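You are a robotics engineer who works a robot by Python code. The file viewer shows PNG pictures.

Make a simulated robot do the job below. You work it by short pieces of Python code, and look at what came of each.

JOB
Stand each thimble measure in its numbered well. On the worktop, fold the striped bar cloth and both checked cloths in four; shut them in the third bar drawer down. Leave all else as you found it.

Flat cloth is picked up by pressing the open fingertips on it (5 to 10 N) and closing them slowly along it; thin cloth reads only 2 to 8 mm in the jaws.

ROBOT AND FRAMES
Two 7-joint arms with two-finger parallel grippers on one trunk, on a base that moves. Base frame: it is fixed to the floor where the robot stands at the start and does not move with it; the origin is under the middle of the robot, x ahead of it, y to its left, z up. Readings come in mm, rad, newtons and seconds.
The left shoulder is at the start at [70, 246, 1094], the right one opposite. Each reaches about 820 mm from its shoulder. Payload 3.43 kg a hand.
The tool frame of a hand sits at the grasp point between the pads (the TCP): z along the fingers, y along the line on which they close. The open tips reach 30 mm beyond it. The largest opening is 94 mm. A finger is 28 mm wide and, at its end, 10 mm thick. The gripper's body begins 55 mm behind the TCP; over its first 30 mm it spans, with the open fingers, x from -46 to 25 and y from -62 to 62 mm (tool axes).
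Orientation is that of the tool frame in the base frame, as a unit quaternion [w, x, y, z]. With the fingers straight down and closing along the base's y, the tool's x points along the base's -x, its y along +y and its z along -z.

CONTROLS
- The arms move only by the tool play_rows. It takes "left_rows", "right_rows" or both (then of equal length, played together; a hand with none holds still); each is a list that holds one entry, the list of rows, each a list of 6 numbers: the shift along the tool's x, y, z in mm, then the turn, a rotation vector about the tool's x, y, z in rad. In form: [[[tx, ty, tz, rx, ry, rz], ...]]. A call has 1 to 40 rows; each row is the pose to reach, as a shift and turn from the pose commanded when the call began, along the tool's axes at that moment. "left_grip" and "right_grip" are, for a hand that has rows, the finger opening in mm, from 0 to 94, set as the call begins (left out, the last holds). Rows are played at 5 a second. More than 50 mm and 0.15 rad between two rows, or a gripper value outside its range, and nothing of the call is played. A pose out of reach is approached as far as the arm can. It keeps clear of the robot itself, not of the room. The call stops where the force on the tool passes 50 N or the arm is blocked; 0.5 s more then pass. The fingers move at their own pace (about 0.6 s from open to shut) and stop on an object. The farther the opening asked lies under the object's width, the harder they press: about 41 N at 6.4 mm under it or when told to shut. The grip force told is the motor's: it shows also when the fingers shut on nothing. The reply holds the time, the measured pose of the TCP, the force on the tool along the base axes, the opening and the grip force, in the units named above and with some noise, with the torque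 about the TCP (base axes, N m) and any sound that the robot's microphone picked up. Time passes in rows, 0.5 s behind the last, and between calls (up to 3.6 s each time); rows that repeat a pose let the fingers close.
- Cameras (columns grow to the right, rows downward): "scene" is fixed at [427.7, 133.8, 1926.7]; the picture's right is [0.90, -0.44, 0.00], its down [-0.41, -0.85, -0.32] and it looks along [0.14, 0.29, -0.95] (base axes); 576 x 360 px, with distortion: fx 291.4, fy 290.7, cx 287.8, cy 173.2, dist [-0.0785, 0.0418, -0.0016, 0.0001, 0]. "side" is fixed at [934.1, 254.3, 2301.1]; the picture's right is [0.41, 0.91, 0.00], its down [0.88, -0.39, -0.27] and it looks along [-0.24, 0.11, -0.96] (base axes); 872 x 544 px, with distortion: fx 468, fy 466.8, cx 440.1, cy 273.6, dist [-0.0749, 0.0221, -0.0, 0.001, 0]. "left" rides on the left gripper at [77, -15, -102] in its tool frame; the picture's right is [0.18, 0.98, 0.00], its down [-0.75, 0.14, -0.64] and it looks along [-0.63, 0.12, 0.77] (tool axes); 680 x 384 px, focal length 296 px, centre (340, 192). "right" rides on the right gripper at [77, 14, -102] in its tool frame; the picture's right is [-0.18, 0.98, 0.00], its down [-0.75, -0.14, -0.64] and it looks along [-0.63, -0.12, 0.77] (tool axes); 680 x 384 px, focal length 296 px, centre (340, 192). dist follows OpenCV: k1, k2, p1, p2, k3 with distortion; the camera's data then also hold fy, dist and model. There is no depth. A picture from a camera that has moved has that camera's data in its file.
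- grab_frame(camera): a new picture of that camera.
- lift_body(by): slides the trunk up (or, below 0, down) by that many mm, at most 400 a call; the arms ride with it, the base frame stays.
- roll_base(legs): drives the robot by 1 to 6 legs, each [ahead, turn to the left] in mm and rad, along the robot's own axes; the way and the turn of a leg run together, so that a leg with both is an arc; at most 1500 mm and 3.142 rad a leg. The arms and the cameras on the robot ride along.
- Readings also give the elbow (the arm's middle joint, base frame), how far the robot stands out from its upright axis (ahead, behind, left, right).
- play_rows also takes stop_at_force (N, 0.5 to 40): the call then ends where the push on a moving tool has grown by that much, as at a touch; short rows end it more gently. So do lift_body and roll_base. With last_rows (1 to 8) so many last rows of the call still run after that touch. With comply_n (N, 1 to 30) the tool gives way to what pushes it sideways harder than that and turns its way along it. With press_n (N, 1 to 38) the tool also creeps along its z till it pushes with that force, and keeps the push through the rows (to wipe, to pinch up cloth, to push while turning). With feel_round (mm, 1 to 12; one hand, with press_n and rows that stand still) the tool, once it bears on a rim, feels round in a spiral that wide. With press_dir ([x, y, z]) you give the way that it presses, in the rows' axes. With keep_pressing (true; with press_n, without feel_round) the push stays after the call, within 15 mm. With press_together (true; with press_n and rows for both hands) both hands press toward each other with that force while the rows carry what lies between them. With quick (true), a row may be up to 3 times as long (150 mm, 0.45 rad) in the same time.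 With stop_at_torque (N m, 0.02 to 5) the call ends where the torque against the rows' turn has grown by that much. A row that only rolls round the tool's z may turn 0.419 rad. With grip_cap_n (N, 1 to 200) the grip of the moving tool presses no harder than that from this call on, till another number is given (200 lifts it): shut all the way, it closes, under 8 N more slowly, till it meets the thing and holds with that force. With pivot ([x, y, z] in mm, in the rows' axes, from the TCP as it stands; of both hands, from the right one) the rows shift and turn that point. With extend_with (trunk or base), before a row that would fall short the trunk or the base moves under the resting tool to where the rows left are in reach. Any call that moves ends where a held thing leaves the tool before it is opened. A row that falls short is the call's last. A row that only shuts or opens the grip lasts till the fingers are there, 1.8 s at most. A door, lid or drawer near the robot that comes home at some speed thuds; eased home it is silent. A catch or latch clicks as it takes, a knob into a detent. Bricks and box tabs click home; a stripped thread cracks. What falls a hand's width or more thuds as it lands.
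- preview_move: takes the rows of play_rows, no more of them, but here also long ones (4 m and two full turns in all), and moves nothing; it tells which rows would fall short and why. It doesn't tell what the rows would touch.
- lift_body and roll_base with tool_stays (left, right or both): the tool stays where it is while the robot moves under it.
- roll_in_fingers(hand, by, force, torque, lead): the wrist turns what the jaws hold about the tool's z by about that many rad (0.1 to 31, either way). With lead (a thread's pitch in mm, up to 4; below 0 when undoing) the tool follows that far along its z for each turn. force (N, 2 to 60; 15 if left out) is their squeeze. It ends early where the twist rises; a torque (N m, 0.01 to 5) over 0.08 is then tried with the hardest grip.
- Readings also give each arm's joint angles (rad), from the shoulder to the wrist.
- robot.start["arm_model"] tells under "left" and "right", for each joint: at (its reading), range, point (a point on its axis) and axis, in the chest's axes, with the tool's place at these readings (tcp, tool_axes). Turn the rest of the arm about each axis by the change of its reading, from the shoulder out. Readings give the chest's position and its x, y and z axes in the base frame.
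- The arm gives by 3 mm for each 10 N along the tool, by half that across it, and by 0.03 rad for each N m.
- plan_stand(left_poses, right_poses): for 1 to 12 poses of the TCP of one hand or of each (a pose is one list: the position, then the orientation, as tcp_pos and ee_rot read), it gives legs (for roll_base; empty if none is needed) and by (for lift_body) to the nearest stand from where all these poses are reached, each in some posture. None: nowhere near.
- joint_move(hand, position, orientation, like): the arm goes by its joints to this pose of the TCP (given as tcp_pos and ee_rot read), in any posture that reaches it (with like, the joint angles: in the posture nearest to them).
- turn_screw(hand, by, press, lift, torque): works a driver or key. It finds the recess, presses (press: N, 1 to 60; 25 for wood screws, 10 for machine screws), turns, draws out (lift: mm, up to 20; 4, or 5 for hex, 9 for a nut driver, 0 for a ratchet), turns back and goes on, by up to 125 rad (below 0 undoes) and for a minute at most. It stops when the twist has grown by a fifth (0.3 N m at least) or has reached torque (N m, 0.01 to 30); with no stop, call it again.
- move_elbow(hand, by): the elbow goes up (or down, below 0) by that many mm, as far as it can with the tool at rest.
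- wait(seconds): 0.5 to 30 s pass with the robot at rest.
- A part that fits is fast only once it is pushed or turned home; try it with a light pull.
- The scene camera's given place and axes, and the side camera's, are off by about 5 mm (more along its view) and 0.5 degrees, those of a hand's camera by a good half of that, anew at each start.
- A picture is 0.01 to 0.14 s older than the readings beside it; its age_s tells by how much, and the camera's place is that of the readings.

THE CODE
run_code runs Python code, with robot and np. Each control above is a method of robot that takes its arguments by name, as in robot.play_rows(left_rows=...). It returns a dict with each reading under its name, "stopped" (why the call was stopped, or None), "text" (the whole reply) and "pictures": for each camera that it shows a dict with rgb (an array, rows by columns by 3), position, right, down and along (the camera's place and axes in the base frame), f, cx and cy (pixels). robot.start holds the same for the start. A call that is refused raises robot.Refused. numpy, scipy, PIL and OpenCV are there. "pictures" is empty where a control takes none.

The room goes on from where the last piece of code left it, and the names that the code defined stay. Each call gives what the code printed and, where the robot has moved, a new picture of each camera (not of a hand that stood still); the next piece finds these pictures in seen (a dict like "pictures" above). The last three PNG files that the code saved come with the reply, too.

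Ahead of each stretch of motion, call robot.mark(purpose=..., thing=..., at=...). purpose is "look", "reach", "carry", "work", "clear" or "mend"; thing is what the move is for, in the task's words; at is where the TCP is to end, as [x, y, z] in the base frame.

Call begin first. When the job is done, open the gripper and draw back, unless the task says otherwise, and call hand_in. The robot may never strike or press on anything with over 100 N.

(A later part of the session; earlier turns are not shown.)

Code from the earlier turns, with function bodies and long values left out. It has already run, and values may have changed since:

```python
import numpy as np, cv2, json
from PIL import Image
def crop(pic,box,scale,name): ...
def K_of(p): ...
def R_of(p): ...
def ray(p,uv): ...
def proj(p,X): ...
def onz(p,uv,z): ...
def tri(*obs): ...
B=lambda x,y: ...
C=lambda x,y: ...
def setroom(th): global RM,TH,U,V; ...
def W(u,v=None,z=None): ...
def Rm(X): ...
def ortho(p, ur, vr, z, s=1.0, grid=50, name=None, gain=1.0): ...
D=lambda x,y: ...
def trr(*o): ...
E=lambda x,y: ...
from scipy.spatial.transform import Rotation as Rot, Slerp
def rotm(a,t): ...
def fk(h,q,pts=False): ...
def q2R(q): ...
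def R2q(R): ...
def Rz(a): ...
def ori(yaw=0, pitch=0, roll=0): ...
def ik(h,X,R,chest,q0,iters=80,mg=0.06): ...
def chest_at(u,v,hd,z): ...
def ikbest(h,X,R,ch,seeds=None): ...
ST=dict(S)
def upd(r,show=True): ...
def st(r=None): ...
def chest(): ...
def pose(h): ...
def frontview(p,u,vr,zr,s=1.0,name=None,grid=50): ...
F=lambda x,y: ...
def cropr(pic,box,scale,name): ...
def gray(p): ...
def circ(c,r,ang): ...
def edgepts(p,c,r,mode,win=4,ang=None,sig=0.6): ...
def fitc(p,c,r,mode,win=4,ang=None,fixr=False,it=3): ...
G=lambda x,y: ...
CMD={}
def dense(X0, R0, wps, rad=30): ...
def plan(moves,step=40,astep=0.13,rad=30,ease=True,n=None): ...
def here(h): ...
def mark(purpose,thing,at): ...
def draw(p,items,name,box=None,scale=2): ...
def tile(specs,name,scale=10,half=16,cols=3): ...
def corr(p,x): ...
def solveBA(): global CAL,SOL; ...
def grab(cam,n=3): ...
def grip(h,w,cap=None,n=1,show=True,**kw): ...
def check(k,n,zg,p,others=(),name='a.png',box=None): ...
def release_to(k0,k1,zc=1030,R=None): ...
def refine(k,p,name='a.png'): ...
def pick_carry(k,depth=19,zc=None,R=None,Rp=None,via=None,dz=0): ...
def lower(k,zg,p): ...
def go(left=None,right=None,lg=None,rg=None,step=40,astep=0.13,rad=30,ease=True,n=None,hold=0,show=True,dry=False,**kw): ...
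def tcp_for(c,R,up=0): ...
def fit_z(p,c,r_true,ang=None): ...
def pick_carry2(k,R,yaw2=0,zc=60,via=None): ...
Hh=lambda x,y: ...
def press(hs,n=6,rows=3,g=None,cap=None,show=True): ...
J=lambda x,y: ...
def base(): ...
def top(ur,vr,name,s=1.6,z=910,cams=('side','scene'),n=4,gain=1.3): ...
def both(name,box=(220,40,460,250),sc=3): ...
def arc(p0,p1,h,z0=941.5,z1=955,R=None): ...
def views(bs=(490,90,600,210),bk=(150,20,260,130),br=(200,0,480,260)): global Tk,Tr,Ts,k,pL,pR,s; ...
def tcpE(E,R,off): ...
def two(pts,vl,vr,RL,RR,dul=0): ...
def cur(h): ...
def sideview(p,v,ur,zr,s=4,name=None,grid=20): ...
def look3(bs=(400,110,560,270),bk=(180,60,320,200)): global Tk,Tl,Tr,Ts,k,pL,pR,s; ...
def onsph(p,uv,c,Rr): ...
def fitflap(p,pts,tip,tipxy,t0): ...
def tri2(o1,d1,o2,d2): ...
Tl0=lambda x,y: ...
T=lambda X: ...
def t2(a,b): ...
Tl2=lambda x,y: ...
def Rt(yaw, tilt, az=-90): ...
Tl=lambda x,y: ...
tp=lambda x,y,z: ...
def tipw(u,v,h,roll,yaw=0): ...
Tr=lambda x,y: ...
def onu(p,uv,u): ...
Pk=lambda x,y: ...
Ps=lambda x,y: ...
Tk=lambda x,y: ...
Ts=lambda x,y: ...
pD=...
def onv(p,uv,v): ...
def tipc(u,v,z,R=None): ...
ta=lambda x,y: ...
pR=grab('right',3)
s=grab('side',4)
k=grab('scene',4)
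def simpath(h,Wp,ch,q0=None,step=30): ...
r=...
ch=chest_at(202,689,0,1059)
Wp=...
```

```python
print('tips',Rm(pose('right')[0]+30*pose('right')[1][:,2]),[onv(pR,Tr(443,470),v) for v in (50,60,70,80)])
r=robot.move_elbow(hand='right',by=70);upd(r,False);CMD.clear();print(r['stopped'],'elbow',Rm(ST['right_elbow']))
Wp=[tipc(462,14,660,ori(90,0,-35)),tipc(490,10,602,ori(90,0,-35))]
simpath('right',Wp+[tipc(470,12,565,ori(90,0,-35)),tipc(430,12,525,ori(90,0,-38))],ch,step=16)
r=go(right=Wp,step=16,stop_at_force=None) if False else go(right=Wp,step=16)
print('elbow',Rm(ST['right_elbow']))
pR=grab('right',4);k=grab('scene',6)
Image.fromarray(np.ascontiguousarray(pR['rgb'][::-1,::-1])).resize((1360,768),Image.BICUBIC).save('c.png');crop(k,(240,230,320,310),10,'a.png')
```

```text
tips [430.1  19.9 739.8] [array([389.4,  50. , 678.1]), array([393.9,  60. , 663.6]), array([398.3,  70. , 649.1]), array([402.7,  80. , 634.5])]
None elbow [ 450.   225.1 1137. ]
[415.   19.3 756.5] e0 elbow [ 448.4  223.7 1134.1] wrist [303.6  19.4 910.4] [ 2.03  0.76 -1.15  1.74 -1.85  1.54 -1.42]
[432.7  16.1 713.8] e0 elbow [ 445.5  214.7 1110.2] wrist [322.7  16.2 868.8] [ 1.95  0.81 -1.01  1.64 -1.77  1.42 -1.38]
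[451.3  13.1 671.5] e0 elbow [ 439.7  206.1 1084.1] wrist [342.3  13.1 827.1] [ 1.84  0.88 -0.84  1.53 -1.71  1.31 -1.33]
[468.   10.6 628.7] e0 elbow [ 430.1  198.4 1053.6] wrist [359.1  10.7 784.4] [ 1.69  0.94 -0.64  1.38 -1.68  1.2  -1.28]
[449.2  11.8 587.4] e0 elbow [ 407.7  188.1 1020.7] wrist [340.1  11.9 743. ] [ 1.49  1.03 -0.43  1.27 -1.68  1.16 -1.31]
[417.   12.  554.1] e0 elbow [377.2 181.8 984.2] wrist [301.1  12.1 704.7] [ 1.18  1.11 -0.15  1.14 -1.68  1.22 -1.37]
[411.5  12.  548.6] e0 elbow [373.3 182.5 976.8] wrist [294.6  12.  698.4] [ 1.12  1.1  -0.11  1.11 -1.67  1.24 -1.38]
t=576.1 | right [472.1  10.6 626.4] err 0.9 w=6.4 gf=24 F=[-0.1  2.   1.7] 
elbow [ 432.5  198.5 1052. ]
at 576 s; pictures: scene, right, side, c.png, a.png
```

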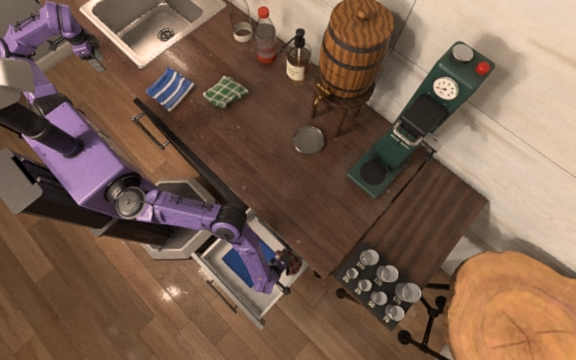

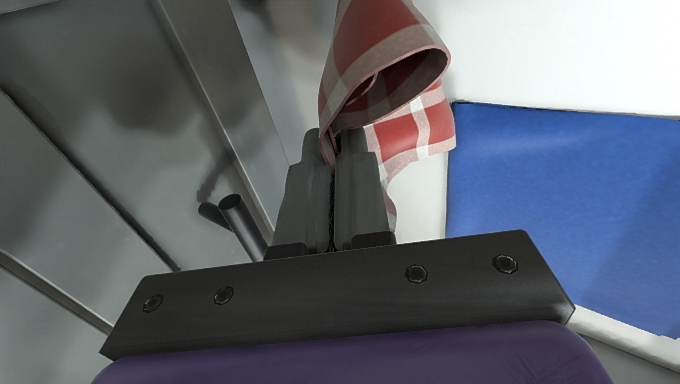

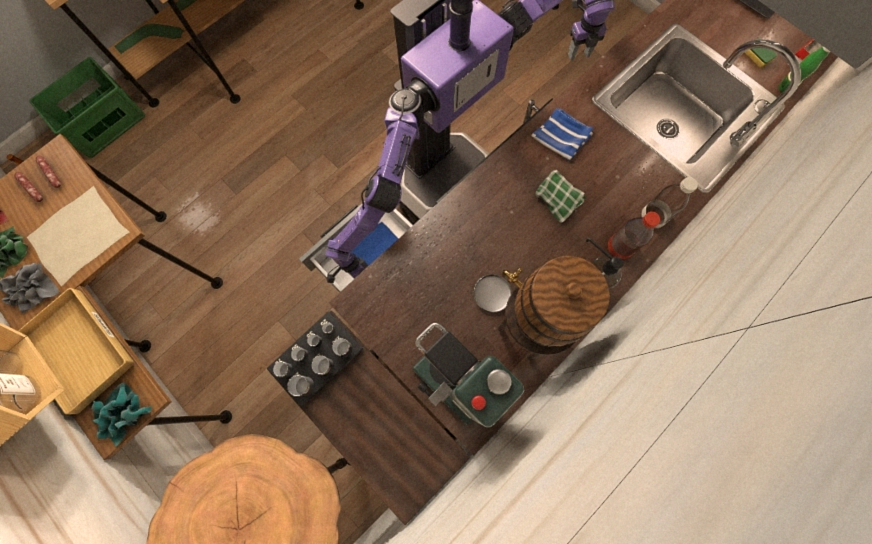

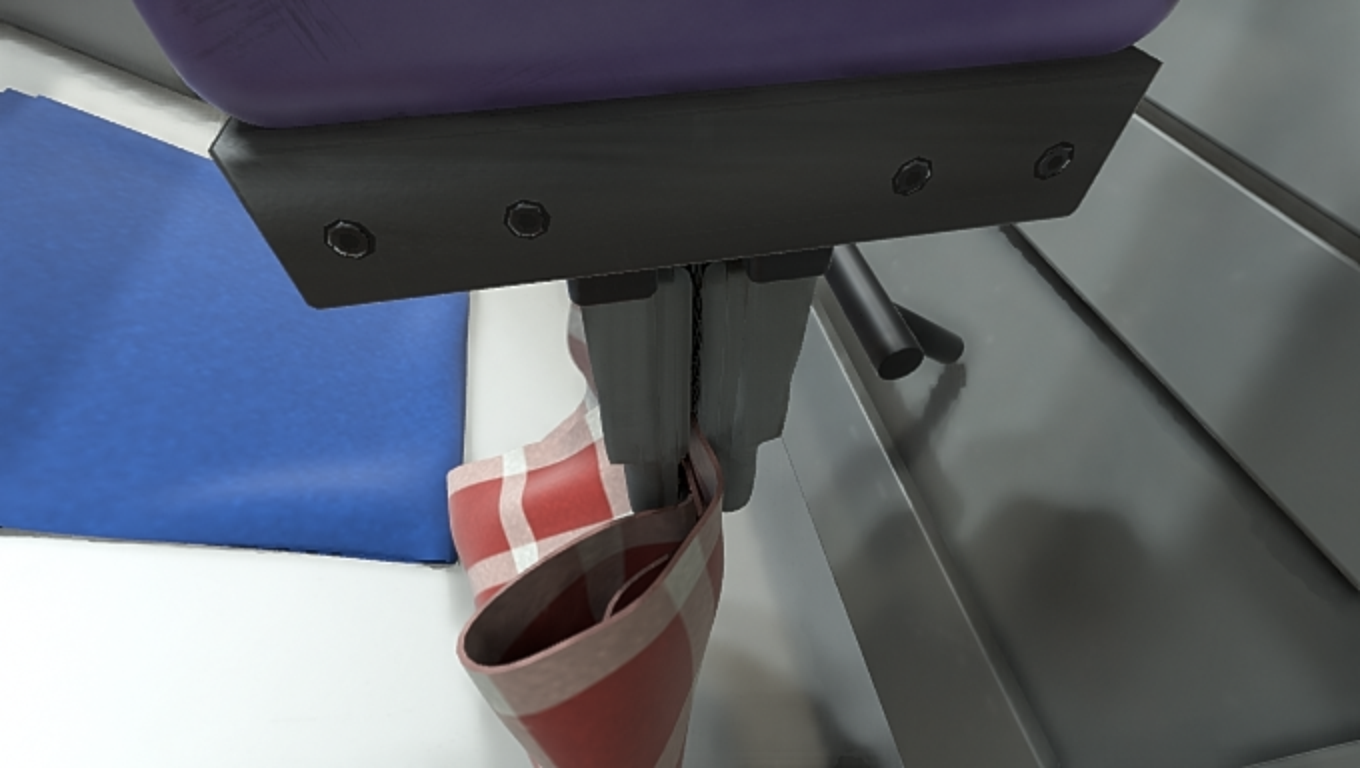

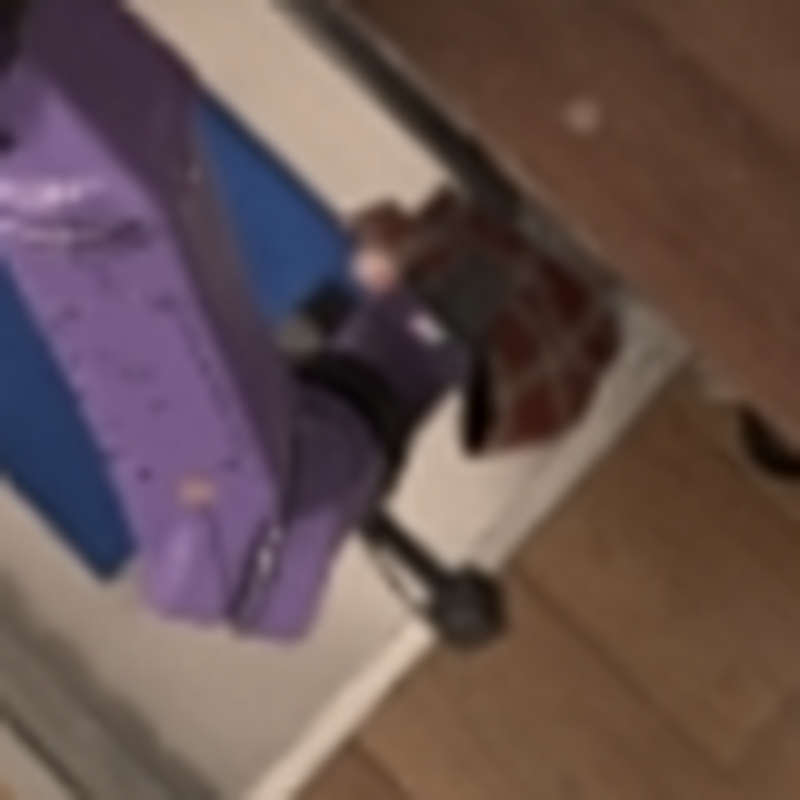

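```python
Rl=ori(90,0,-33)
Wp=[tipc(509,10,596,Rl),tipc(506,10,580,Rl),tipc(488,10,572,Rl),tipc(455,10,562,Rl),tipc(418,10,530,Rl),tipc(398,10,510,Rl)]
We=[tipc(380,10,492,Rl)]
r=go(right=Wp+We,step=12,rad=10,dry=True)
if 'every row' in r['text']:
    r=go(right=Wp,step=12,rad=10)
    r=go(right=We,step=6,stop_at_force=5)
    print('elbow',Rm(ST['right_elbow']))
    pR=grab('right',4);k=grab('scene',6)
    Image.fromarray(np.ascontiguousarray(pR['rgb'][::-1,::-1])).resize((1360,768),Image.BICUBIC).save('c.png');crop(k,(230,230,320,320),10,'a.png')
```

```text
every row is in reach
t=579.8 | right [380.7  10.7 535.5] err 1.2 w=6.4 gf=24 F=[-0.3  2.   1.8] 
t=581.7 | right [363.   11.1 517.5] err 1.3 w=6.4 gf=24 F=[0.4 1.3 1.8] 
elbow [361.  190.1 942. ]
at 582 s; pictures: scene, right, side, c.png, a.png
```

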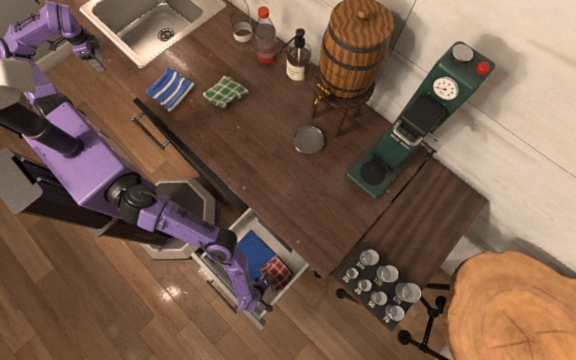

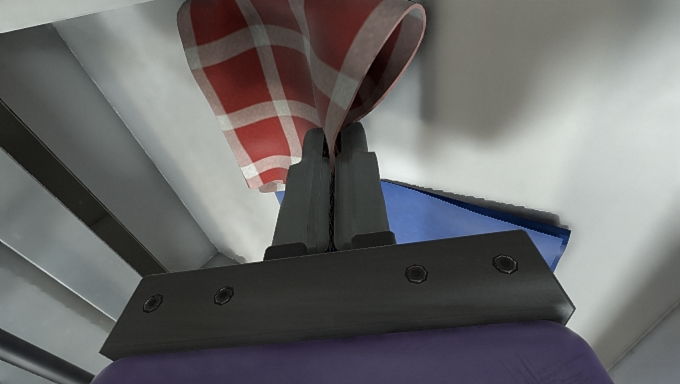

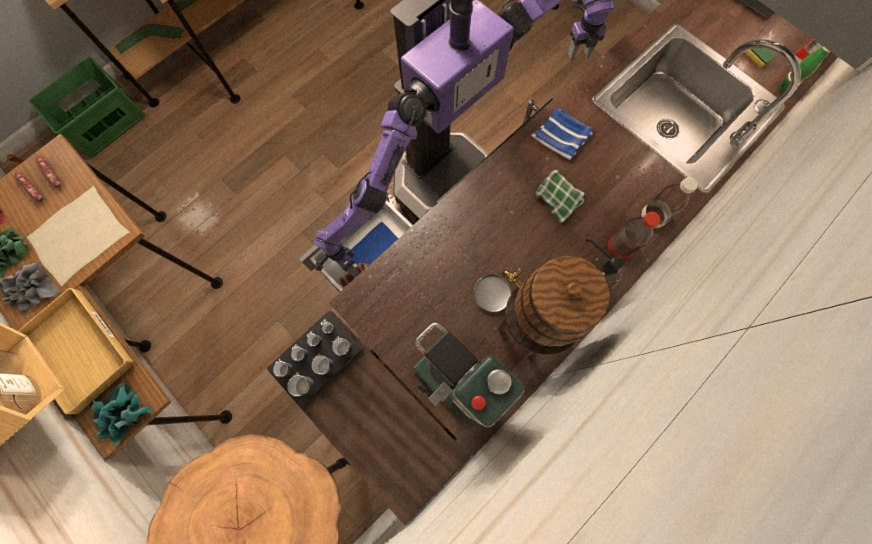

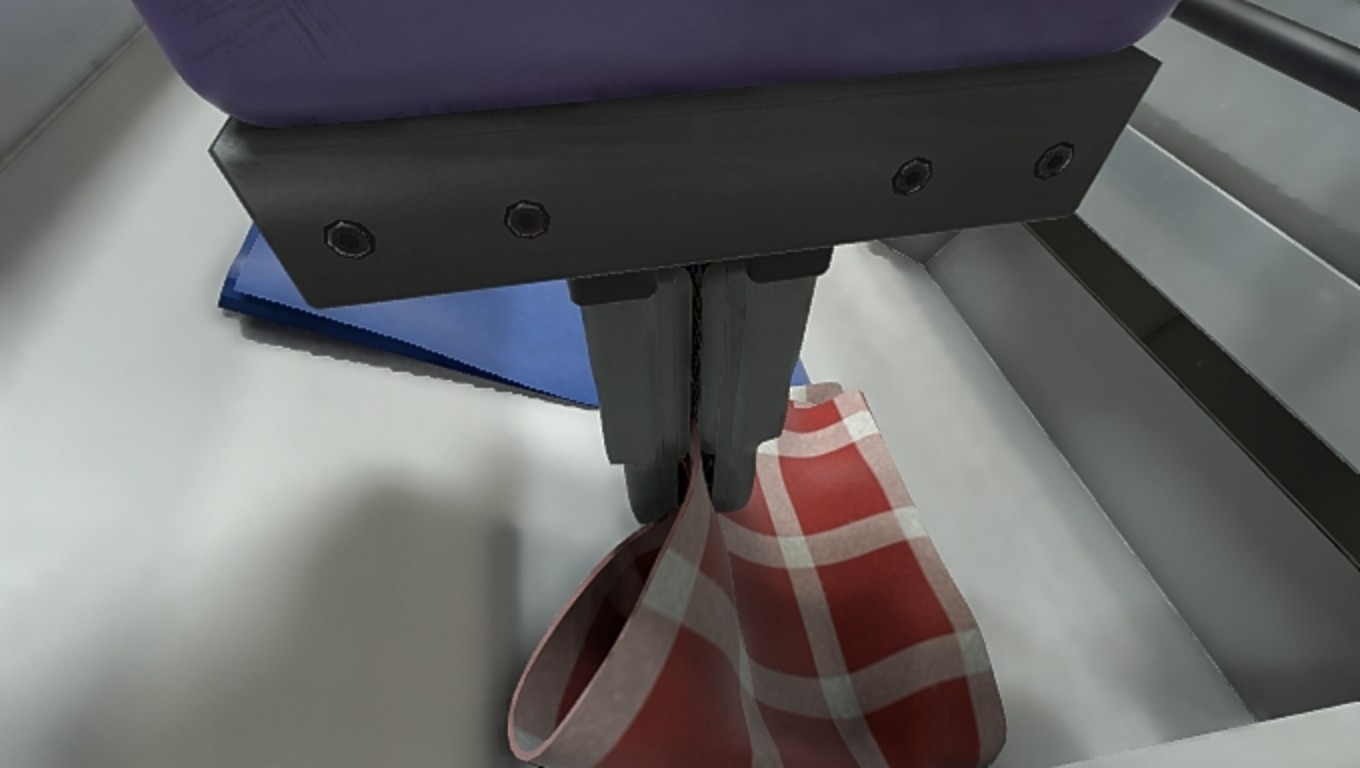

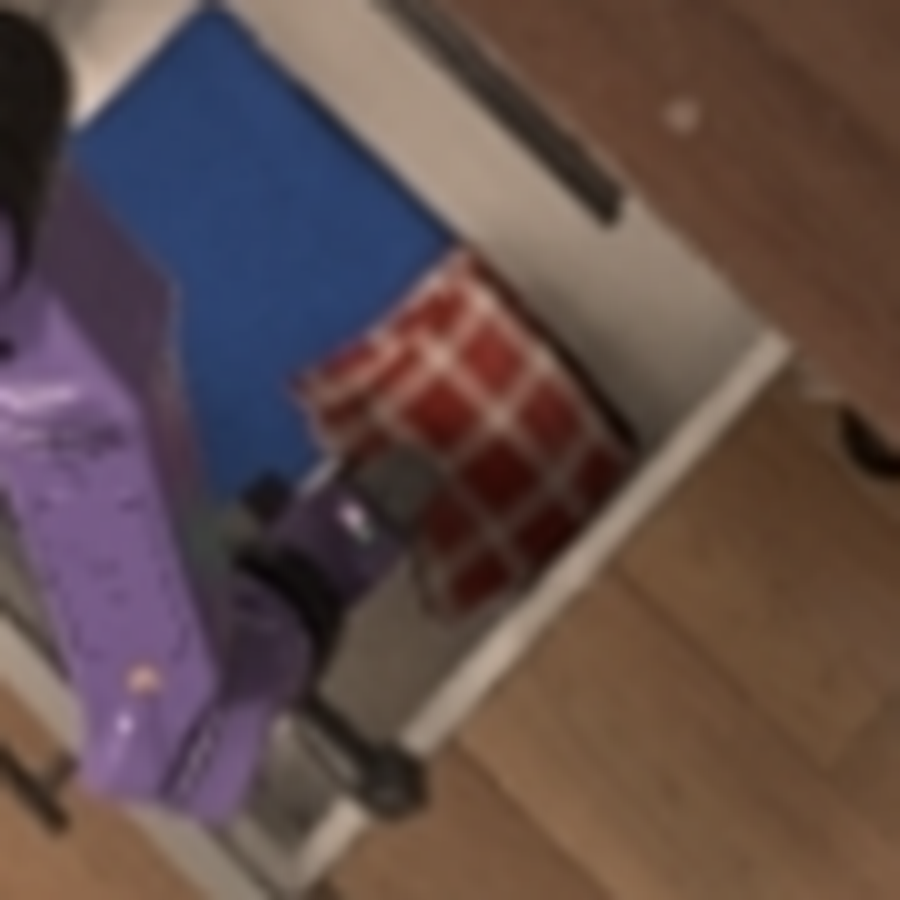

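```python
mark('clear','red checked cloth: let go in the drawer',(340,60,720))
grip('right',34,n=1)
Wp=[tipc(352,10,530,Rl),tipc(345,25,620,ori(90,0,-28)),tipc(365,60,720,ori(90,0,-20))]
r=go(right=Wp,step=28,rad=20)
pR=grab('right',4);k=grab('scene',6)
Image.fromarray(np.hstack([ortho(q,(220,560),(-90,320),482,2,50,None,g) for q,g in ((pR,1.2),(k,1.4))])).save('a.png')
W2=[((395,200,900),ori(90,0,-10)),((440,380,1040),ori(90,0,0)),((600,740,1040),ori(90)),((632,790,1020),ori(90))]
simpath('right',W2,ch,step=40)
r=go(right=W2,dry=True)
```

```text
grip right t=582.2 None [362.1  10.5 517.3] 34.6 0.0 [0.3 1.4 1.8]
t=584.7 | right [354.1  60.4 748.6] err 0.9 w=34.6 gf=0 F=[0.  0.9 1.1] 
[358.5  73.  762.3] e0 elbow [ 504.8  275.8 1109.7] wrist [296.4  73.  941.8] [ 1.83  0.51 -1.22  2.   -1.84  1.57 -1.44]
[380.8 150.8 846.6] e0 elbow [ 539.9  386.5 1157.2] wrist [ 336.5  150.8 1031.4] [ 1.94  0.09 -1.4   2.34 -2.02  1.61 -1.34]
[403.3 233.4 926. ] e23 elbow [ 537.7  508.3 1157.2] wrist [ 388.4  210.  1118.7] [ 1.92 -0.33 -1.63  2.46 -2.41  1.84 -1.14]
[426.  323.9 996.4] e86 elbow [ 552.5  516.8 1077.3] wrist [ 396.6  234.1 1169.5] [ 1.59 -0.35 -1.99  2.46 -2.81  2.44 -1.52]
[ 459.   422.7 1040. ] e200 elbow [ 552.4  517.3 1041.5] wrist [ 409.5  238.3 1161.8] [ 1.74 -0.35 -2.    2.46 -2.81  2.3  -1.45]
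[ 506.5  529.5 1040. ] e306 elbow [ 550.6  514.8 1100.3] wrist [ 398.5  216.3 1122.3] [ 1.97 -0.35 -1.73  2.46 -2.81  2.27 -1.37]
[ 553.9  636.4 1040. ] e137 elbow [ 359.7  549.  1315.2] wrist [ 641.3  594.  1137.8] [ 2.92 -0.35  0.25  1.92 -2.81  1.18  1.2 ]
[ 602.6  742.5 1036.9] e115 elbow [ 357.4  554.1 1313.8] wrist [ 632.2  674.4 1162.9] [ 2.92 -0.35  0.44  1.78 -2.81  1.11  1.44]
[ 632.  790. 1020.] e113 elbow [ 356.4  555.7 1313.4] wrist [ 622.3  697.8 1165.7] [ 2.92 -0.35  0.51  1.75 -2.81  1.03  1.54]
right hand would fall short: row 7, 8, 9, 10, 11, 12, 13, 14, 15, 16, 17, 18, 19, 20, 21, 22, 23, 24 (row 7: joint 4 at its end (1 is at the shoulder); short by 27.0 mm and 0.017 rad; another posture of the arm reaches the last pose; with extend_with the robot looks for a place from which the rows are in reach)
at 585 s; pictures: scene, right, side, a.png
```

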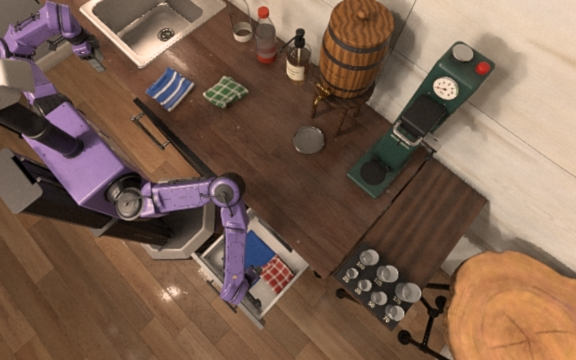

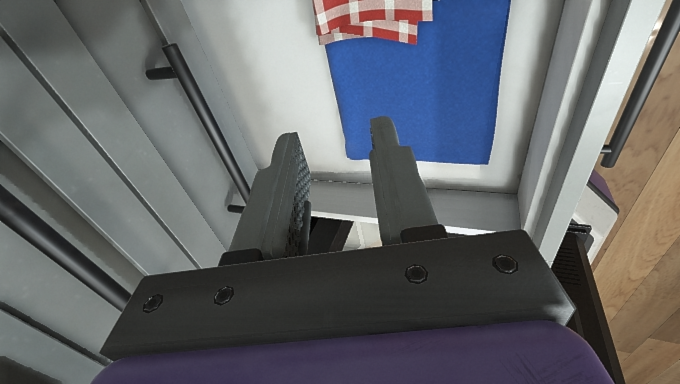

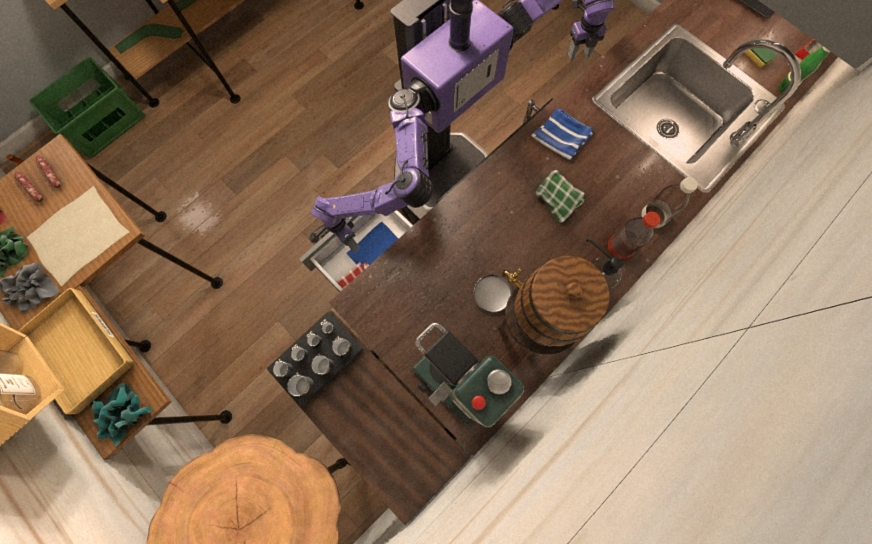

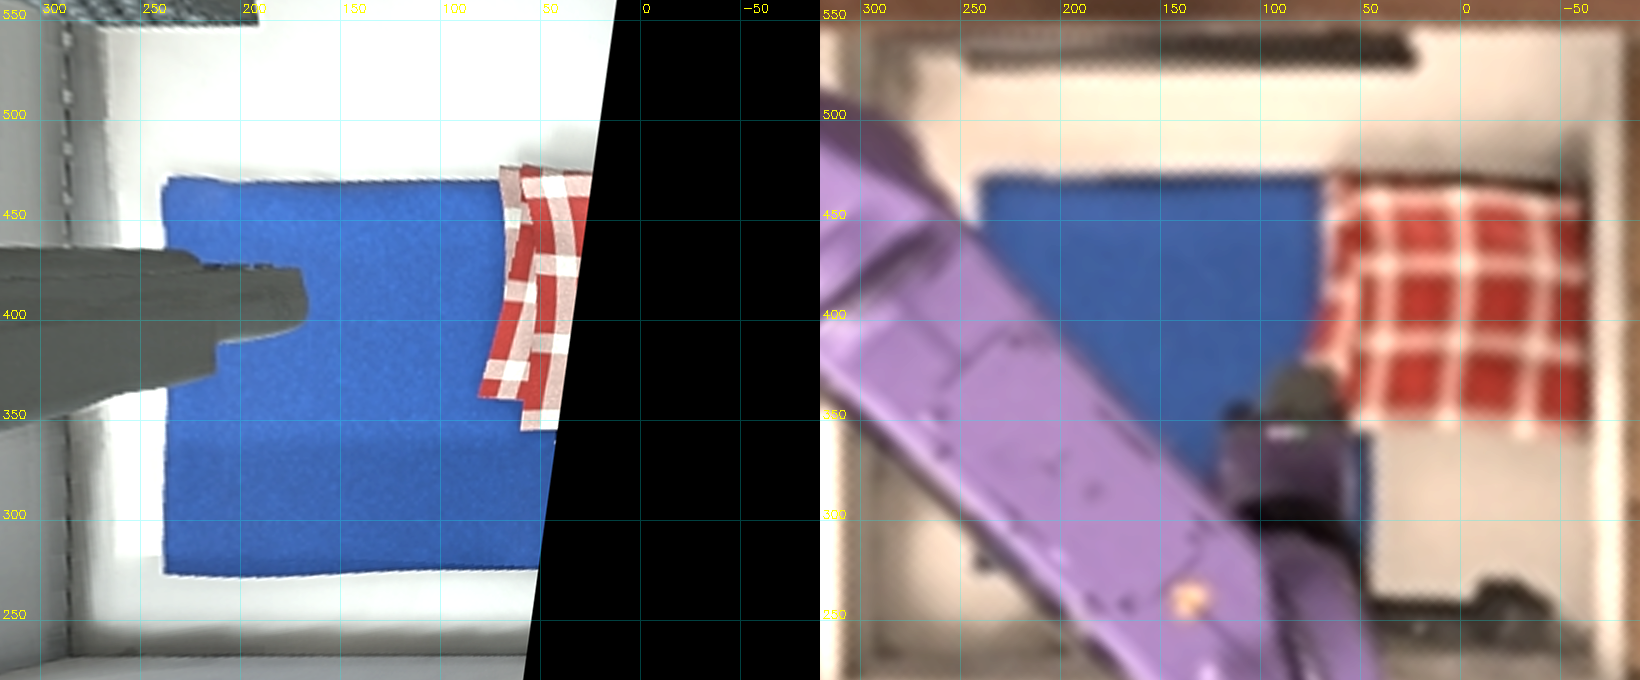

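```python
P=top((500,880),(520,960),'a.png',s=2,z=915)
ch=chest_at(202,689,0,1119)
qL=np.array(ST['left_joint angles'])
def simabs(h,poses,ch,q,n=8):
    for (a,Ra),(b,Rb) in zip(poses[:-1],poses[1:]):
        sl=Slerp([0,1],Rot.from_matrix([Ra,Rb]));em=0
        for t in np.linspace(0,1,n+1)[1:]:
            q,e,P=ik(h,W(np.array(a)+(np.array(b)-np.array(a))*t),sl(t).as_matrix(),ch,q,40,0.05);em=max(em,e)
        print(np.round(b),'emax %.0f'%em,'elbow',Rm(P[3]),np.round(q,2))
    return q
for nm,Rs in (('yaw90 pitch-35',ori(90,-35)),('yaw0 roll-35',ori(0,0,-35)),('yaw-90 p30',ori(-90,30))):
    print(nm);mid=ori(30,-10) if nm.startswith('yaw90') else Rs
    simabs('left',[((500,1009,1116),ori(-30)),((600,930,1060),mid),((632,870,946),Rs),((600,600,946),Rs),((590,310,946),Rs),((560,310,946),Rs)],ch,qL)
```

```text
yaw90 pitch-35
[ 600  930 1060] emax 0 elbow [ 389.7 1181.  1220.8] [ 2.38  1.1   1.05  2.04 -0.32 -2.02  2.06]
[632 870 946] emax 0 elbow [ 386.3 1198.4 1166.6] [ 2.11  1.22  0.93  2.1  -0.68 -1.12  2.49]
[600 600 946] emax 0 elbow [ 522.3  998.4 1253.1] [ 2.12  0.31  1.01  1.96 -0.82 -0.55  2.95]
[590 310 946] emax 72 elbow [ 532.7  808.3 1143.3] [ 1.87 -0.35  1.16  1.2  -0.7  -0.61  2.95]
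[560 310 946] emax 72 elbow [ 526.9  809.1 1180.4] [ 1.84 -0.35  1.23  1.22 -0.72 -0.66  2.95]
yaw0 roll-35
[ 600  930 1060] emax 0 elbow [ 324.5 1219.6 1150.5] [ 2.34  1.45  1.06  2.13 -0.39 -1.63  1.15]
[632 870 946] emax 0 elbow [ 386.  1199.1 1163.6] [ 2.08  1.22  0.96  2.1  -0.69 -1.13  0.93]
[600 600 946] emax 0 elbow [ 528.1 1008.1 1236.2] [ 2.05  0.34  1.08  1.96 -0.92 -0.61  1.47]
[590 310 946] emax 80 elbow [ 532.5  808.4 1144.9] [ 1.44 -0.35  1.61  1.06 -1.42 -1.12  1.87]
[560 310 946] emax 90 elbow [ 531.9  808.3 1150.3] [ 1.44 -0.35  1.6   1.14 -1.46 -1.13  1.96]
yaw-90 p30
[ 600  930 1060] emax 0 elbow [ 332.5 1217.  1158.3] [ 2.33  1.42  1.1   2.13 -0.42 -1.68 -0.35]
[632 870 946] emax 0 elbow [ 393.8 1195.  1167.1] [ 2.07  1.19  1.    2.11 -0.75 -1.19 -0.53]
[600 600 946] emax 0 elbow [ 532.3 1001.2 1230.7] [ 2.02  0.32  1.13  1.93 -0.94 -0.76  0.01]
[590 310 946] emax 126 elbow [ 531.7  807.7 1088.6] [ 1.68 -0.35  1.36  1.05 -1.12 -1.    0.3 ]
[560 310 946] emax 125 elbow [ 531.8  807.6 1090.3] [ 1.74 -0.35  1.33  1.18 -1.12 -0.93  0.36]
at 585 s; pictures: a.png
```

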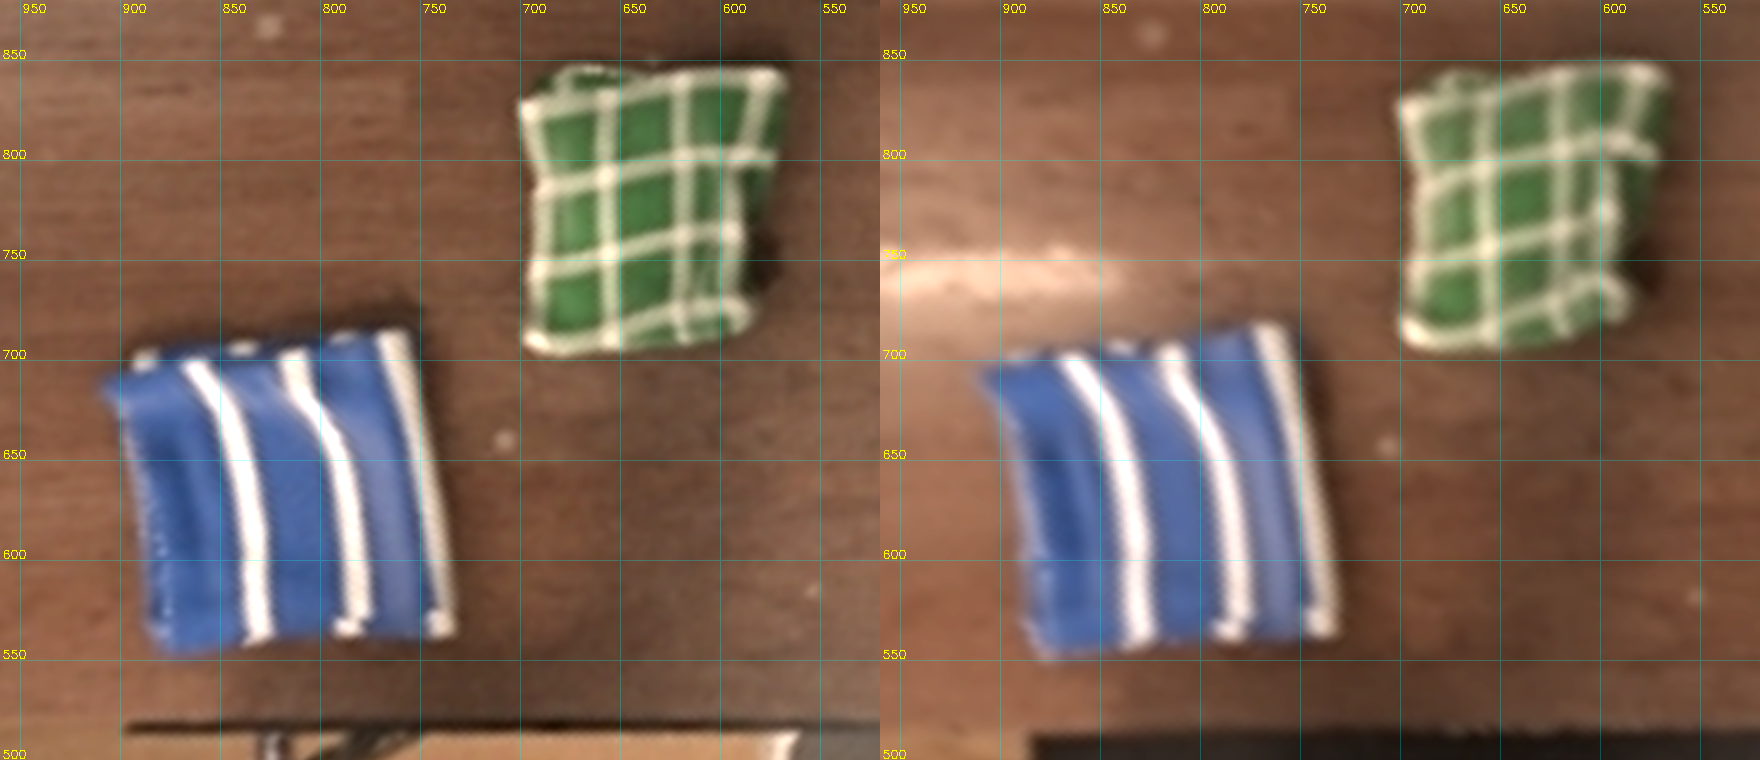

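```python
ch=chest_at(202,689,0,1059)
q0=np.array(ST['right_joint angles']);print(q0)
def fkroom(q):
    x,r,P,Ax=fk('right',q,True);cp,cR=ch
    X=cR@x+cp;R=cR@r;return X@RM,RM.T@R,(P@cR.T+cp)@RM
for tgt,Rt_ in [((430,60,1010),ori(90,0,-10)),((380,40,900),ori(90,0,-15)),((560,120,1040),ori(90,0,0))]:
    q1,e,P=ik('right',W(tgt),Rt_,ch,np.array([2.4,1.6,0.5,1.9,-0.6,-2.0,-0.3]),80,0.1)
    print('target',tgt,'e%.1f'%e,np.round(q1,2),'elbow',Rm(P[3]))
    for t in np.linspace(0,1,9):
        X,R,Pj=fkroom(q0+(q1-q0)*t);L=np.array(tgt)-here('right');d=X-here('right');dev=np.linalg.norm(d-L*np.clip(d@L/(L@L),0,1))
        print('  ',np.round(X),'dev %.0f'%dev,'dir',np.round(R[:,2],1),'elbow',np.round(Pj[3]))
```

```text
[ 1.81  0.58 -1.19  1.94 -1.82  1.56 -1.45]
target (430, 60, 1010) e0.0 [ 2.04  2.14  1.75  1.85 -0.41 -2.76 -0.69] elbow [ 151.9  183.1 1003.5]
   [352.  59. 751.] dev 4 dir [ 0.3 -0.  -0.9] elbow [ 495.  261. 1101.]
   [340. 131. 633.] dev 136 dir [ 0.2  0.1 -1. ] elbow [ 462.  224. 1090.]
   [376. 216. 565.] dev 242 dir [ 0.1  0.2 -1. ] elbow [ 425.  196. 1078.]
   [446. 288. 557.] dev 311 dir [ 0.1  0.3 -1. ] elbow [ 387.  175. 1067.]
   [523. 323. 609.] dev 342 dir [ 0.   0.4 -0.9] elbow [ 346.  161. 1056.]
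   [579. 308. 704.] dev 337 dir [-0.   0.4 -0.9] elbow [ 301.  153. 1045.]
   [586. 247. 817.] dev 276 dir [ 0.   0.4 -0.9] elbow [ 253.  153. 1034.]
   [536. 156. 923.] dev 158 dir [ 0.1  0.3 -1. ] elbow [ 203.  162. 1020.]
   [ 430.   60. 1010.] dev 0 dir [ 0.2 -0.  -1. ] elbow [ 152.  183. 1004.]
target (380, 40, 900) e4.4 [ 2.48  2.47  1.48  1.91 -0.76 -2.76 -0.99] elbow [145.8 238.3 894.2]
   [352.  59. 751.] dev 3 dir [ 0.3 -0.  -0.9] elbow [ 495.  261. 1101.]
   [334. 132. 638.] dev 133 dir [ 0.2  0.1 -1. ] elbow [ 451.  216. 1098.]
   [375. 217. 573.] dev 236 dir [ 0.2  0.2 -1. ] elbow [ 402.  184. 1087.]
   [454. 283. 568.] dev 304 dir [ 0.1  0.3 -1. ] elbow [ 352.  163. 1069.]
   [537. 308. 620.] dev 333 dir [ 0.1  0.3 -0.9] elbow [ 303.  154. 1044.]
   [588. 281. 709.] dev 324 dir [ 0.1  0.4 -0.9] elbow [ 255.  156. 1013.]
   [583. 211. 803.] dev 270 dir [ 0.2  0.3 -0.9] elbow [212. 170. 977.]
   [512. 120. 874.] dev 156 dir [ 0.2  0.2 -1. ] elbow [174. 197. 936.]
   [382.  38. 902.] dev 4 dir [ 0.3  0.  -1. ] elbow [146. 238. 894.]
target (560, 120, 1040) e0.1 [ 1.4   1.7   2.21  1.67 -0.3  -2.76 -0.38] elbow [ 262.   152.3 1078.6]
   [352.  59. 751.] dev 4 dir [ 0.3 -0.  -0.9] elbow [ 495.  261. 1101.]
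   [349. 138. 621.] dev 149 dir [ 0.2  0.1 -1. ] elbow [ 476.  236. 1075.]
   [380. 230. 545.] dev 266 dir [ 0.1  0.2 -1. ] elbow [ 455.  217. 1055.]
   [442. 311. 530.] dev 344 dir [-0.   0.2 -1. ] elbow [ 432.  200. 1043.]
   [517. 359. 573.] dev 382 dir [-0.1  0.3 -0.9] elbow [ 407.  186. 1037.]
   [582. 357. 664.] dev 367 dir [-0.2  0.4 -0.9] elbow [ 378.  172. 1039.]
   [617. 306. 783.] dev 288 dir [-0.2  0.4 -0.9] elbow [ 344.  161. 1048.]
   [609. 219. 911.] dev 159 dir [-0.2  0.3 -1. ] elbow [ 305.  153. 1061.]
   [ 560.  120. 1040.] dev 0 dir [ 0. -0. -1.] elbow [ 262.  152. 1079.]
at 585 s; pictures: none, as the robot has not moved
```

```python
R0=ori(90,0,-20)
for zt in (1059,1119):
  ch=chest_at(202,689,0,zt)
  for lean in (25,32):
    Rs=ori(90,lean);print('trunk',zt,'lean',lean)
    st0=here('right')+np.array([0,0,zt-1059])
    q=simabs('right',[(st0,R0),((420,40,1000),ori(90,15,-15)),((620,150,1060),Rs),((640,500,1040),Rs),((632,760,1000),Rs),((632,760,946),Rs),((600,500,946),Rs),((590,110,946),Rs),((560,110,946),Rs)],ch,q0,n=12)
```

```text
trunk 1059 lean 25
[ 420   40 1000] emax 0 elbow [ 477.7  308.6 1215.2] [ 2.21  0.38 -1.67  1.61 -2.78  2.17 -1.13]
[ 620  150 1060] emax 73 elbow [ 525.7  421.3 1199.6] [ 2.26 -0.01 -1.29  1.35 -2.81  2.17 -0.42]
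[ 640  500 1040] emax 75 elbow [ 360.5  533.8 1320.7] [ 2.92 -0.35 -0.3   1.91 -2.8   1.65  0.52]
[ 632  760 1000] emax 29 elbow [ 364.7  537.9 1317.8] [ 2.89 -0.29  0.49  1.75 -2.77  1.04  1.47]
[632 760 946] emax 0 elbow [ 388.7  543.7 1305.6] [ 2.79 -0.31  0.5   1.8  -2.69  0.88  1.44]
[600 500 946] emax 11 elbow [ 361.   536.2 1319.7] [ 2.92 -0.35 -0.21  2.21 -2.56  1.31  0.45]
[590 110 946] emax 2 elbow [ 536.9  361.2 1147.1] [ 1.91  0.18 -1.43  1.36 -2.81  2.4  -0.83]
[560 110 946] emax 7 elbow [ 540.2  367.2 1142.5] [ 1.98  0.17 -1.4   1.46 -2.81  2.27 -0.81]
trunk 1059 lean 32
[ 420   40 1000] emax 0 elbow [ 477.7  308.6 1215.2] [ 2.21  0.38 -1.67  1.61 -2.78  2.17 -1.13]
[ 620  150 1060] emax 95 elbow [ 517.8  408.7 1210.7] [ 2.31  0.05 -1.21  1.31 -2.81  2.2  -0.38]
[ 640  500 1040] emax 97 elbow [ 360.3  532.8 1321.2] [ 2.92 -0.35 -0.34  1.96 -2.73  1.72  0.41]
[ 632  760 1000] emax 25 elbow [ 373.3  517.2 1321.3] [ 2.87 -0.21  0.49  1.81 -2.65  0.96  1.38]
[632 760 946] emax 0 elbow [ 401.6  519.9 1307.7] [ 2.75 -0.22  0.5   1.86 -2.57  0.81  1.32]
[600 500 946] emax 3 elbow [ 365.7  488.2 1330.7] [ 2.91 -0.18 -0.2   2.21 -2.59  1.27  0.45]
[590 110 946] emax 31 elbow [ 533.5  350.2 1146.6] [ 2.09  0.26 -1.21  1.33 -2.81  2.16 -0.59]
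[560 110 946] emax 39 elbow [ 535.4  356.3 1147.1] [ 2.1   0.24 -1.26  1.4  -2.81  2.16 -0.67]
trunk 1119 lean 25
[ 420   40 1000] emax 0 elbow [ 491.2  298.6 1245. ] [ 2.09  0.41 -1.57  1.67 -2.61  2.06 -1.12]
[ 620  150 1060] emax 32 elbow [ 537.3  408.4 1233.1] [ 2.17  0.05 -1.26  1.4  -2.81  2.15 -0.49]
[ 640  500 1040] emax 29 elbow [ 370.8  534.9 1376.6] [ 2.88 -0.35 -0.25  2.03 -2.65  1.43  0.51]
[ 632  760 1000] emax 5 elbow [ 385.1  554.8 1362.5] [ 2.8  -0.35  0.47  1.81 -2.62  0.9   1.39]
[632 760 946] emax 0 elbow [ 417.5  555.  1344.5] [ 2.67 -0.35  0.48  1.82 -2.57  0.73  1.37]
[600 500 946] emax 0 elbow [ 392.   404.8 1381.4] [ 2.81  0.13 -0.03  2.24 -2.81  0.79  0.86]
[590 110 946] emax 0 elbow [ 506.7  328.3 1247.4] [ 2.12  0.31 -1.07  1.37 -2.81  1.87 -0.42]
[560 110 946] emax 0 elbow [ 502.9  330.6 1256. ] [ 2.15  0.3  -1.11  1.47 -2.81  1.84 -0.48]
trunk 1119 lean 32
[ 420   40 1000] emax 0 elbow [ 491.2  298.6 1245. ] [ 2.09  0.41 -1.57  1.67 -2.61  2.06 -1.12]
[ 620  150 1060] emax 56 elbow [ 531.6  395.6 1241.4] [ 2.21  0.11 -1.19  1.35 -2.81  2.18 -0.46]
[ 640  500 1040] emax 53 elbow [ 383.7  533.5 1371.8] [ 2.83 -0.35 -0.32  2.04 -2.58  1.55  0.37]
[ 632  760 1000] emax 0 elbow [ 385.2  553.7 1362.9] [ 2.81 -0.35  0.43  1.86 -2.39  0.91  1.16]
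[632 760 946] emax 0 elbow [ 418.8  553.8 1344.2] [ 2.66 -0.35  0.43  1.87 -2.3   0.76  1.09]
[600 500 946] emax 0 elbow [ 400.5  404.4 1377.2] [ 2.78  0.12 -0.1   2.23 -2.65  0.89  0.62]
[590 110 946] emax 0 elbow [ 522.7  323.2 1205.7] [ 1.95  0.33 -1.19  1.27 -2.81  2.23 -0.67]
[560 110 946] emax 0 elbow [ 526.1  329.2 1203.8] [ 1.93  0.3  -1.25  1.38 -2.81  2.26 -0.79]
at 585 s; pictures: none, as the robot has not moved
```

```python
def tp(u,v,z,R): return (np.array([u,v,z],float)-30*(R[:,2]@RM),R)
for zt in (1140,1165):
  ch=chest_at(202,689,0,zt)
  for lean in (42,47):
    Rs=ori(0,0,-lean);print('trunk',zt,'lean',lean)
    simabs('left',[((500,1009,zt-3),ori(-30)),tp(600,880,990,Rs),tp(615,850,920,Rs),tp(595,700,920,Rs),tp(595,345,920,Rs),tp(540,345,920,Rs)],ch,qL)
  print(' right')
  Rc=ori(96,0,-90);st0=here('right')+np.array([0,0,zt-1059])
  q=simabs('right',[(st0,R0),tp(400,200,870,ori(96,0,-65)),tp(465,300,900,Rc),tp(517,305,900,Rc),tp(517,305,945,Rc),tp(517,305,912,Rc),tp(470,270,935,ori(98,0,-85)),tp(420,220,935,ori(98,0,-75)),tp(420,200,800,ori(92,0,-45)),tp(505,195,610,Rl),tp(370,195,495,Rl)],ch,q0)
```

```text
trunk 1140 lean 42
[ 600.  900. 1012.] emax 0 elbow [ 325.4 1220.5 1159.2] [ 2.23  1.47  0.94  2.19 -0.54 -1.3   0.91]
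[615. 870. 942.] emax 0 elbow [ 368.3 1208.1 1169.7] [ 2.06  1.3   0.87  2.14 -0.66 -1.    0.74]
[595. 720. 942.] emax 0 elbow [ 473.7 1128.4 1221.1] [ 2.04  0.81  0.91  2.2  -0.88 -0.55  1.06]
[595. 365. 942.] emax 0 elbow [ 531.9  809.2 1174.8] [ 1.74 -0.35  1.23  1.19 -0.96 -0.63  1.53]
[540. 365. 942.] emax 0 elbow [ 528.7  809.2 1193.7] [ 1.81 -0.35  1.22  1.37 -1.18 -0.55  1.82]
trunk 1140 lean 47
[ 600.  902. 1010.] emax 0 elbow [ 317.6 1222.3 1152.2] [ 2.23  1.5   0.9   2.18 -0.48 -1.27  0.81]
[615. 872. 940.] emax 0 elbow [ 362.4 1210.5 1165.6] [ 2.06  1.32  0.83  2.12 -0.55 -0.97  0.6 ]
[595. 722. 940.] emax 0 elbow [ 468.6 1135.9 1215.5] [ 2.03  0.84  0.87  2.2  -0.75 -0.46  0.84]
[595. 367. 940.] emax 0 elbow [ 529.   810.5 1195.1] [ 1.83 -0.35  1.11  1.25 -0.75 -0.4   1.32]
[540. 367. 940.] emax 0 elbow [ 524.8  810.1 1211.3] [ 1.89 -0.35  1.13  1.43 -1.17 -0.32  1.78]
 right
[373. 197. 883.] emax 0 elbow [ 376.2  193.9 1249.5] [ 2.42  0.92 -1.36  2.25 -2.25  2.08 -2.38]
[435. 297. 900.] emax 0 elbow [ 314.1  162.8 1208.4] [ 2.69  1.19 -1.28  2.37 -2.39  2.15 -2.78]
[487. 302. 900.] emax 0 elbow [ 322.6  165.7 1214.1] [ 2.69  1.17 -1.1   2.38 -2.15  1.97 -2.67]
[487. 302. 945.] emax 11 elbow [ 337.   183.8 1256.4] [ 2.72  1.   -1.14  2.46 -2.19  2.06 -2.64]
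[487. 302. 912.] emax 8 elbow [ 329.8  171.  1227.3] [ 2.68  1.11 -1.1   2.42 -2.16  2.01 -2.67]
[440. 266. 938.] emax 0 elbow [ 346.5  194.9 1273.5] [ 2.68  0.92 -1.32  2.43 -2.36  2.17 -2.59]
[391. 216. 943.] emax 0 elbow [ 364.4  210.4 1289.2] [ 2.6   0.82 -1.49  2.35 -2.46  2.24 -2.47]
[399. 199. 821.] emax 0 elbow [ 455.   234.7 1229.2] [ 2.1   0.71 -1.02  2.31 -1.72  1.72 -2.08]
[489. 195. 635.] emax 0 elbow [ 477.8  238.6 1114.3] [ 1.58  0.75 -0.3   1.78 -1.14  1.08 -1.78]
[354. 195. 520.] emax 0 elbow [404.1 243.6 974. ] [ 0.81  0.77  0.09  1.36 -1.18  1.32 -1.85]
trunk 1165 lean 42
[ 600.  900. 1012.] emax 0 elbow [ 326.8 1220.4 1181.7] [ 2.19  1.46  0.89  2.19 -0.58 -1.24  0.85]
[615. 870. 942.] emax 0 elbow [ 375.4 1205.7 1192.5] [ 2.02  1.28  0.84  2.12 -0.68 -0.93  0.67]
[595. 720. 942.] emax 0 elbow [ 482.1 1121.5 1240.8] [ 2.    0.77  0.86  2.18 -0.91 -0.48  1.01]
[595. 365. 942.] emax 0 elbow [ 533.9  809.1 1176.5] [ 1.65 -0.35  1.23  1.17 -1.06 -0.63  1.55]
[540. 365. 942.] emax 0 elbow [ 532.6  809.2 1193.9] [ 1.72 -0.35  1.22  1.36 -1.29 -0.56  1.85]
trunk 1165 lean 47
[ 600.  902. 1010.] emax 0 elbow [ 319.4 1222.1 1175.5] [ 2.2   1.49  0.85  2.17 -0.52 -1.2   0.74]
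[615. 872. 940.] emax 0 elbow [ 370.4 1207.9 1189.1] [ 2.01  1.29  0.8   2.1  -0.56 -0.9   0.51]
[595. 722. 940.] emax 0 elbow [ 477.4 1129.1 1234.3] [ 1.99  0.81  0.83  2.17 -0.74 -0.4   0.76]
[595. 367. 940.] emax 0 elbow [ 532.8  810.4 1197.2] [ 1.74 -0.35  1.11  1.22 -0.87 -0.4   1.36]
[540. 367. 940.] emax 0 elbow [ 530.6  810.2 1211.6] [ 1.8  -0.35  1.13  1.41 -1.32 -0.33  1.85]
 right
[373. 197. 883.] emax 0 elbow [ 371.3  183.5 1252.8] [ 2.36  1.   -1.27  2.2  -2.2   2.05 -2.39]
[435. 297. 900.] emax 0 elbow [ 310.2  157.1 1207. ] [ 2.6   1.28 -1.18  2.29 -2.37  2.13 -2.78]
[487. 302. 900.] emax 0 elbow [ 316.8  158.8 1211.9] [ 2.62  1.26 -1.02  2.3  -2.15  1.94 -2.67]
[487. 302. 945.] emax 0 elbow [ 337.1  175.6 1261. ] [ 2.66  1.07 -1.09  2.44 -2.16  2.04 -2.68]
[487. 302. 912.] emax 0 elbow [ 323.1  162.3 1224.7] [ 2.63  1.21 -1.04  2.34 -2.15  1.97 -2.68]
[440. 266. 938.] emax 0 elbow [ 344.6  181.8 1272. ] [ 2.62  1.01 -1.25  2.37 -2.34  2.15 -2.62]
[391. 216. 943.] emax 0 elbow [ 363.5  196.3 1290.3] [ 2.54  0.91 -1.41  2.3  -2.42  2.23 -2.5 ]
[399. 199. 821.] emax 0 elbow [ 440.4  217.7 1240.7] [ 2.09  0.8  -0.95  2.25 -1.67  1.64 -2.1 ]
[489. 195. 635.] emax 0 elbow [ 452.2  218.1 1122.7] [ 1.5   0.87 -0.14  1.69 -1.14  0.97 -1.83]
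[354. 195. 520.] emax 0 elbow [386.7 247.9 981.7] [ 0.69  0.76  0.2   1.22 -1.18  1.25 -1.81]
at 585 s; pictures: none, as the robot has not moved
```

```python
mark('reach','striped bar cloth: fingertip on it, to slide it to the edge',(615,865,943))
r=robot.lift_body(by=106);upd(r,False);CMD.clear();print(r['stopped'],ST['chest position'],Rm(ST['right_tcp_pos']),Rm(ST['right_elbow']))
Rs=ori(0,0,-42)
Wp=[tp(570,900,1040,ori(-12,0,-28)),tp(613,858,975,Rs)]
r=go(left=Wp,dry=True)
if 'every row' in r['text']:
    r=go(left=Wp,lg=2,step=35)
    pL=grab('left',4)
    ortho(pL,(520,740),(700,930),913,4,25,'a.png')
    Image.fromarray(np.ascontiguousarray(pL['rgb'][::-1,::-1])).resize((1360,768),Image.BICUBIC).save('c.png')
```

```text
None [-52.4, 716.4, 1163.5] [354.7  60.3 853.8] [ 496.2  260.  1207. ]
every row is in reach
t=589.0 | left [613.4 878.8 997.7] err 0.9 w=3.8 gf=0 F=[ 1.1 -0.5 -0.6]
at 589 s; pictures: scene, right, left, side, a.png, c.png
```

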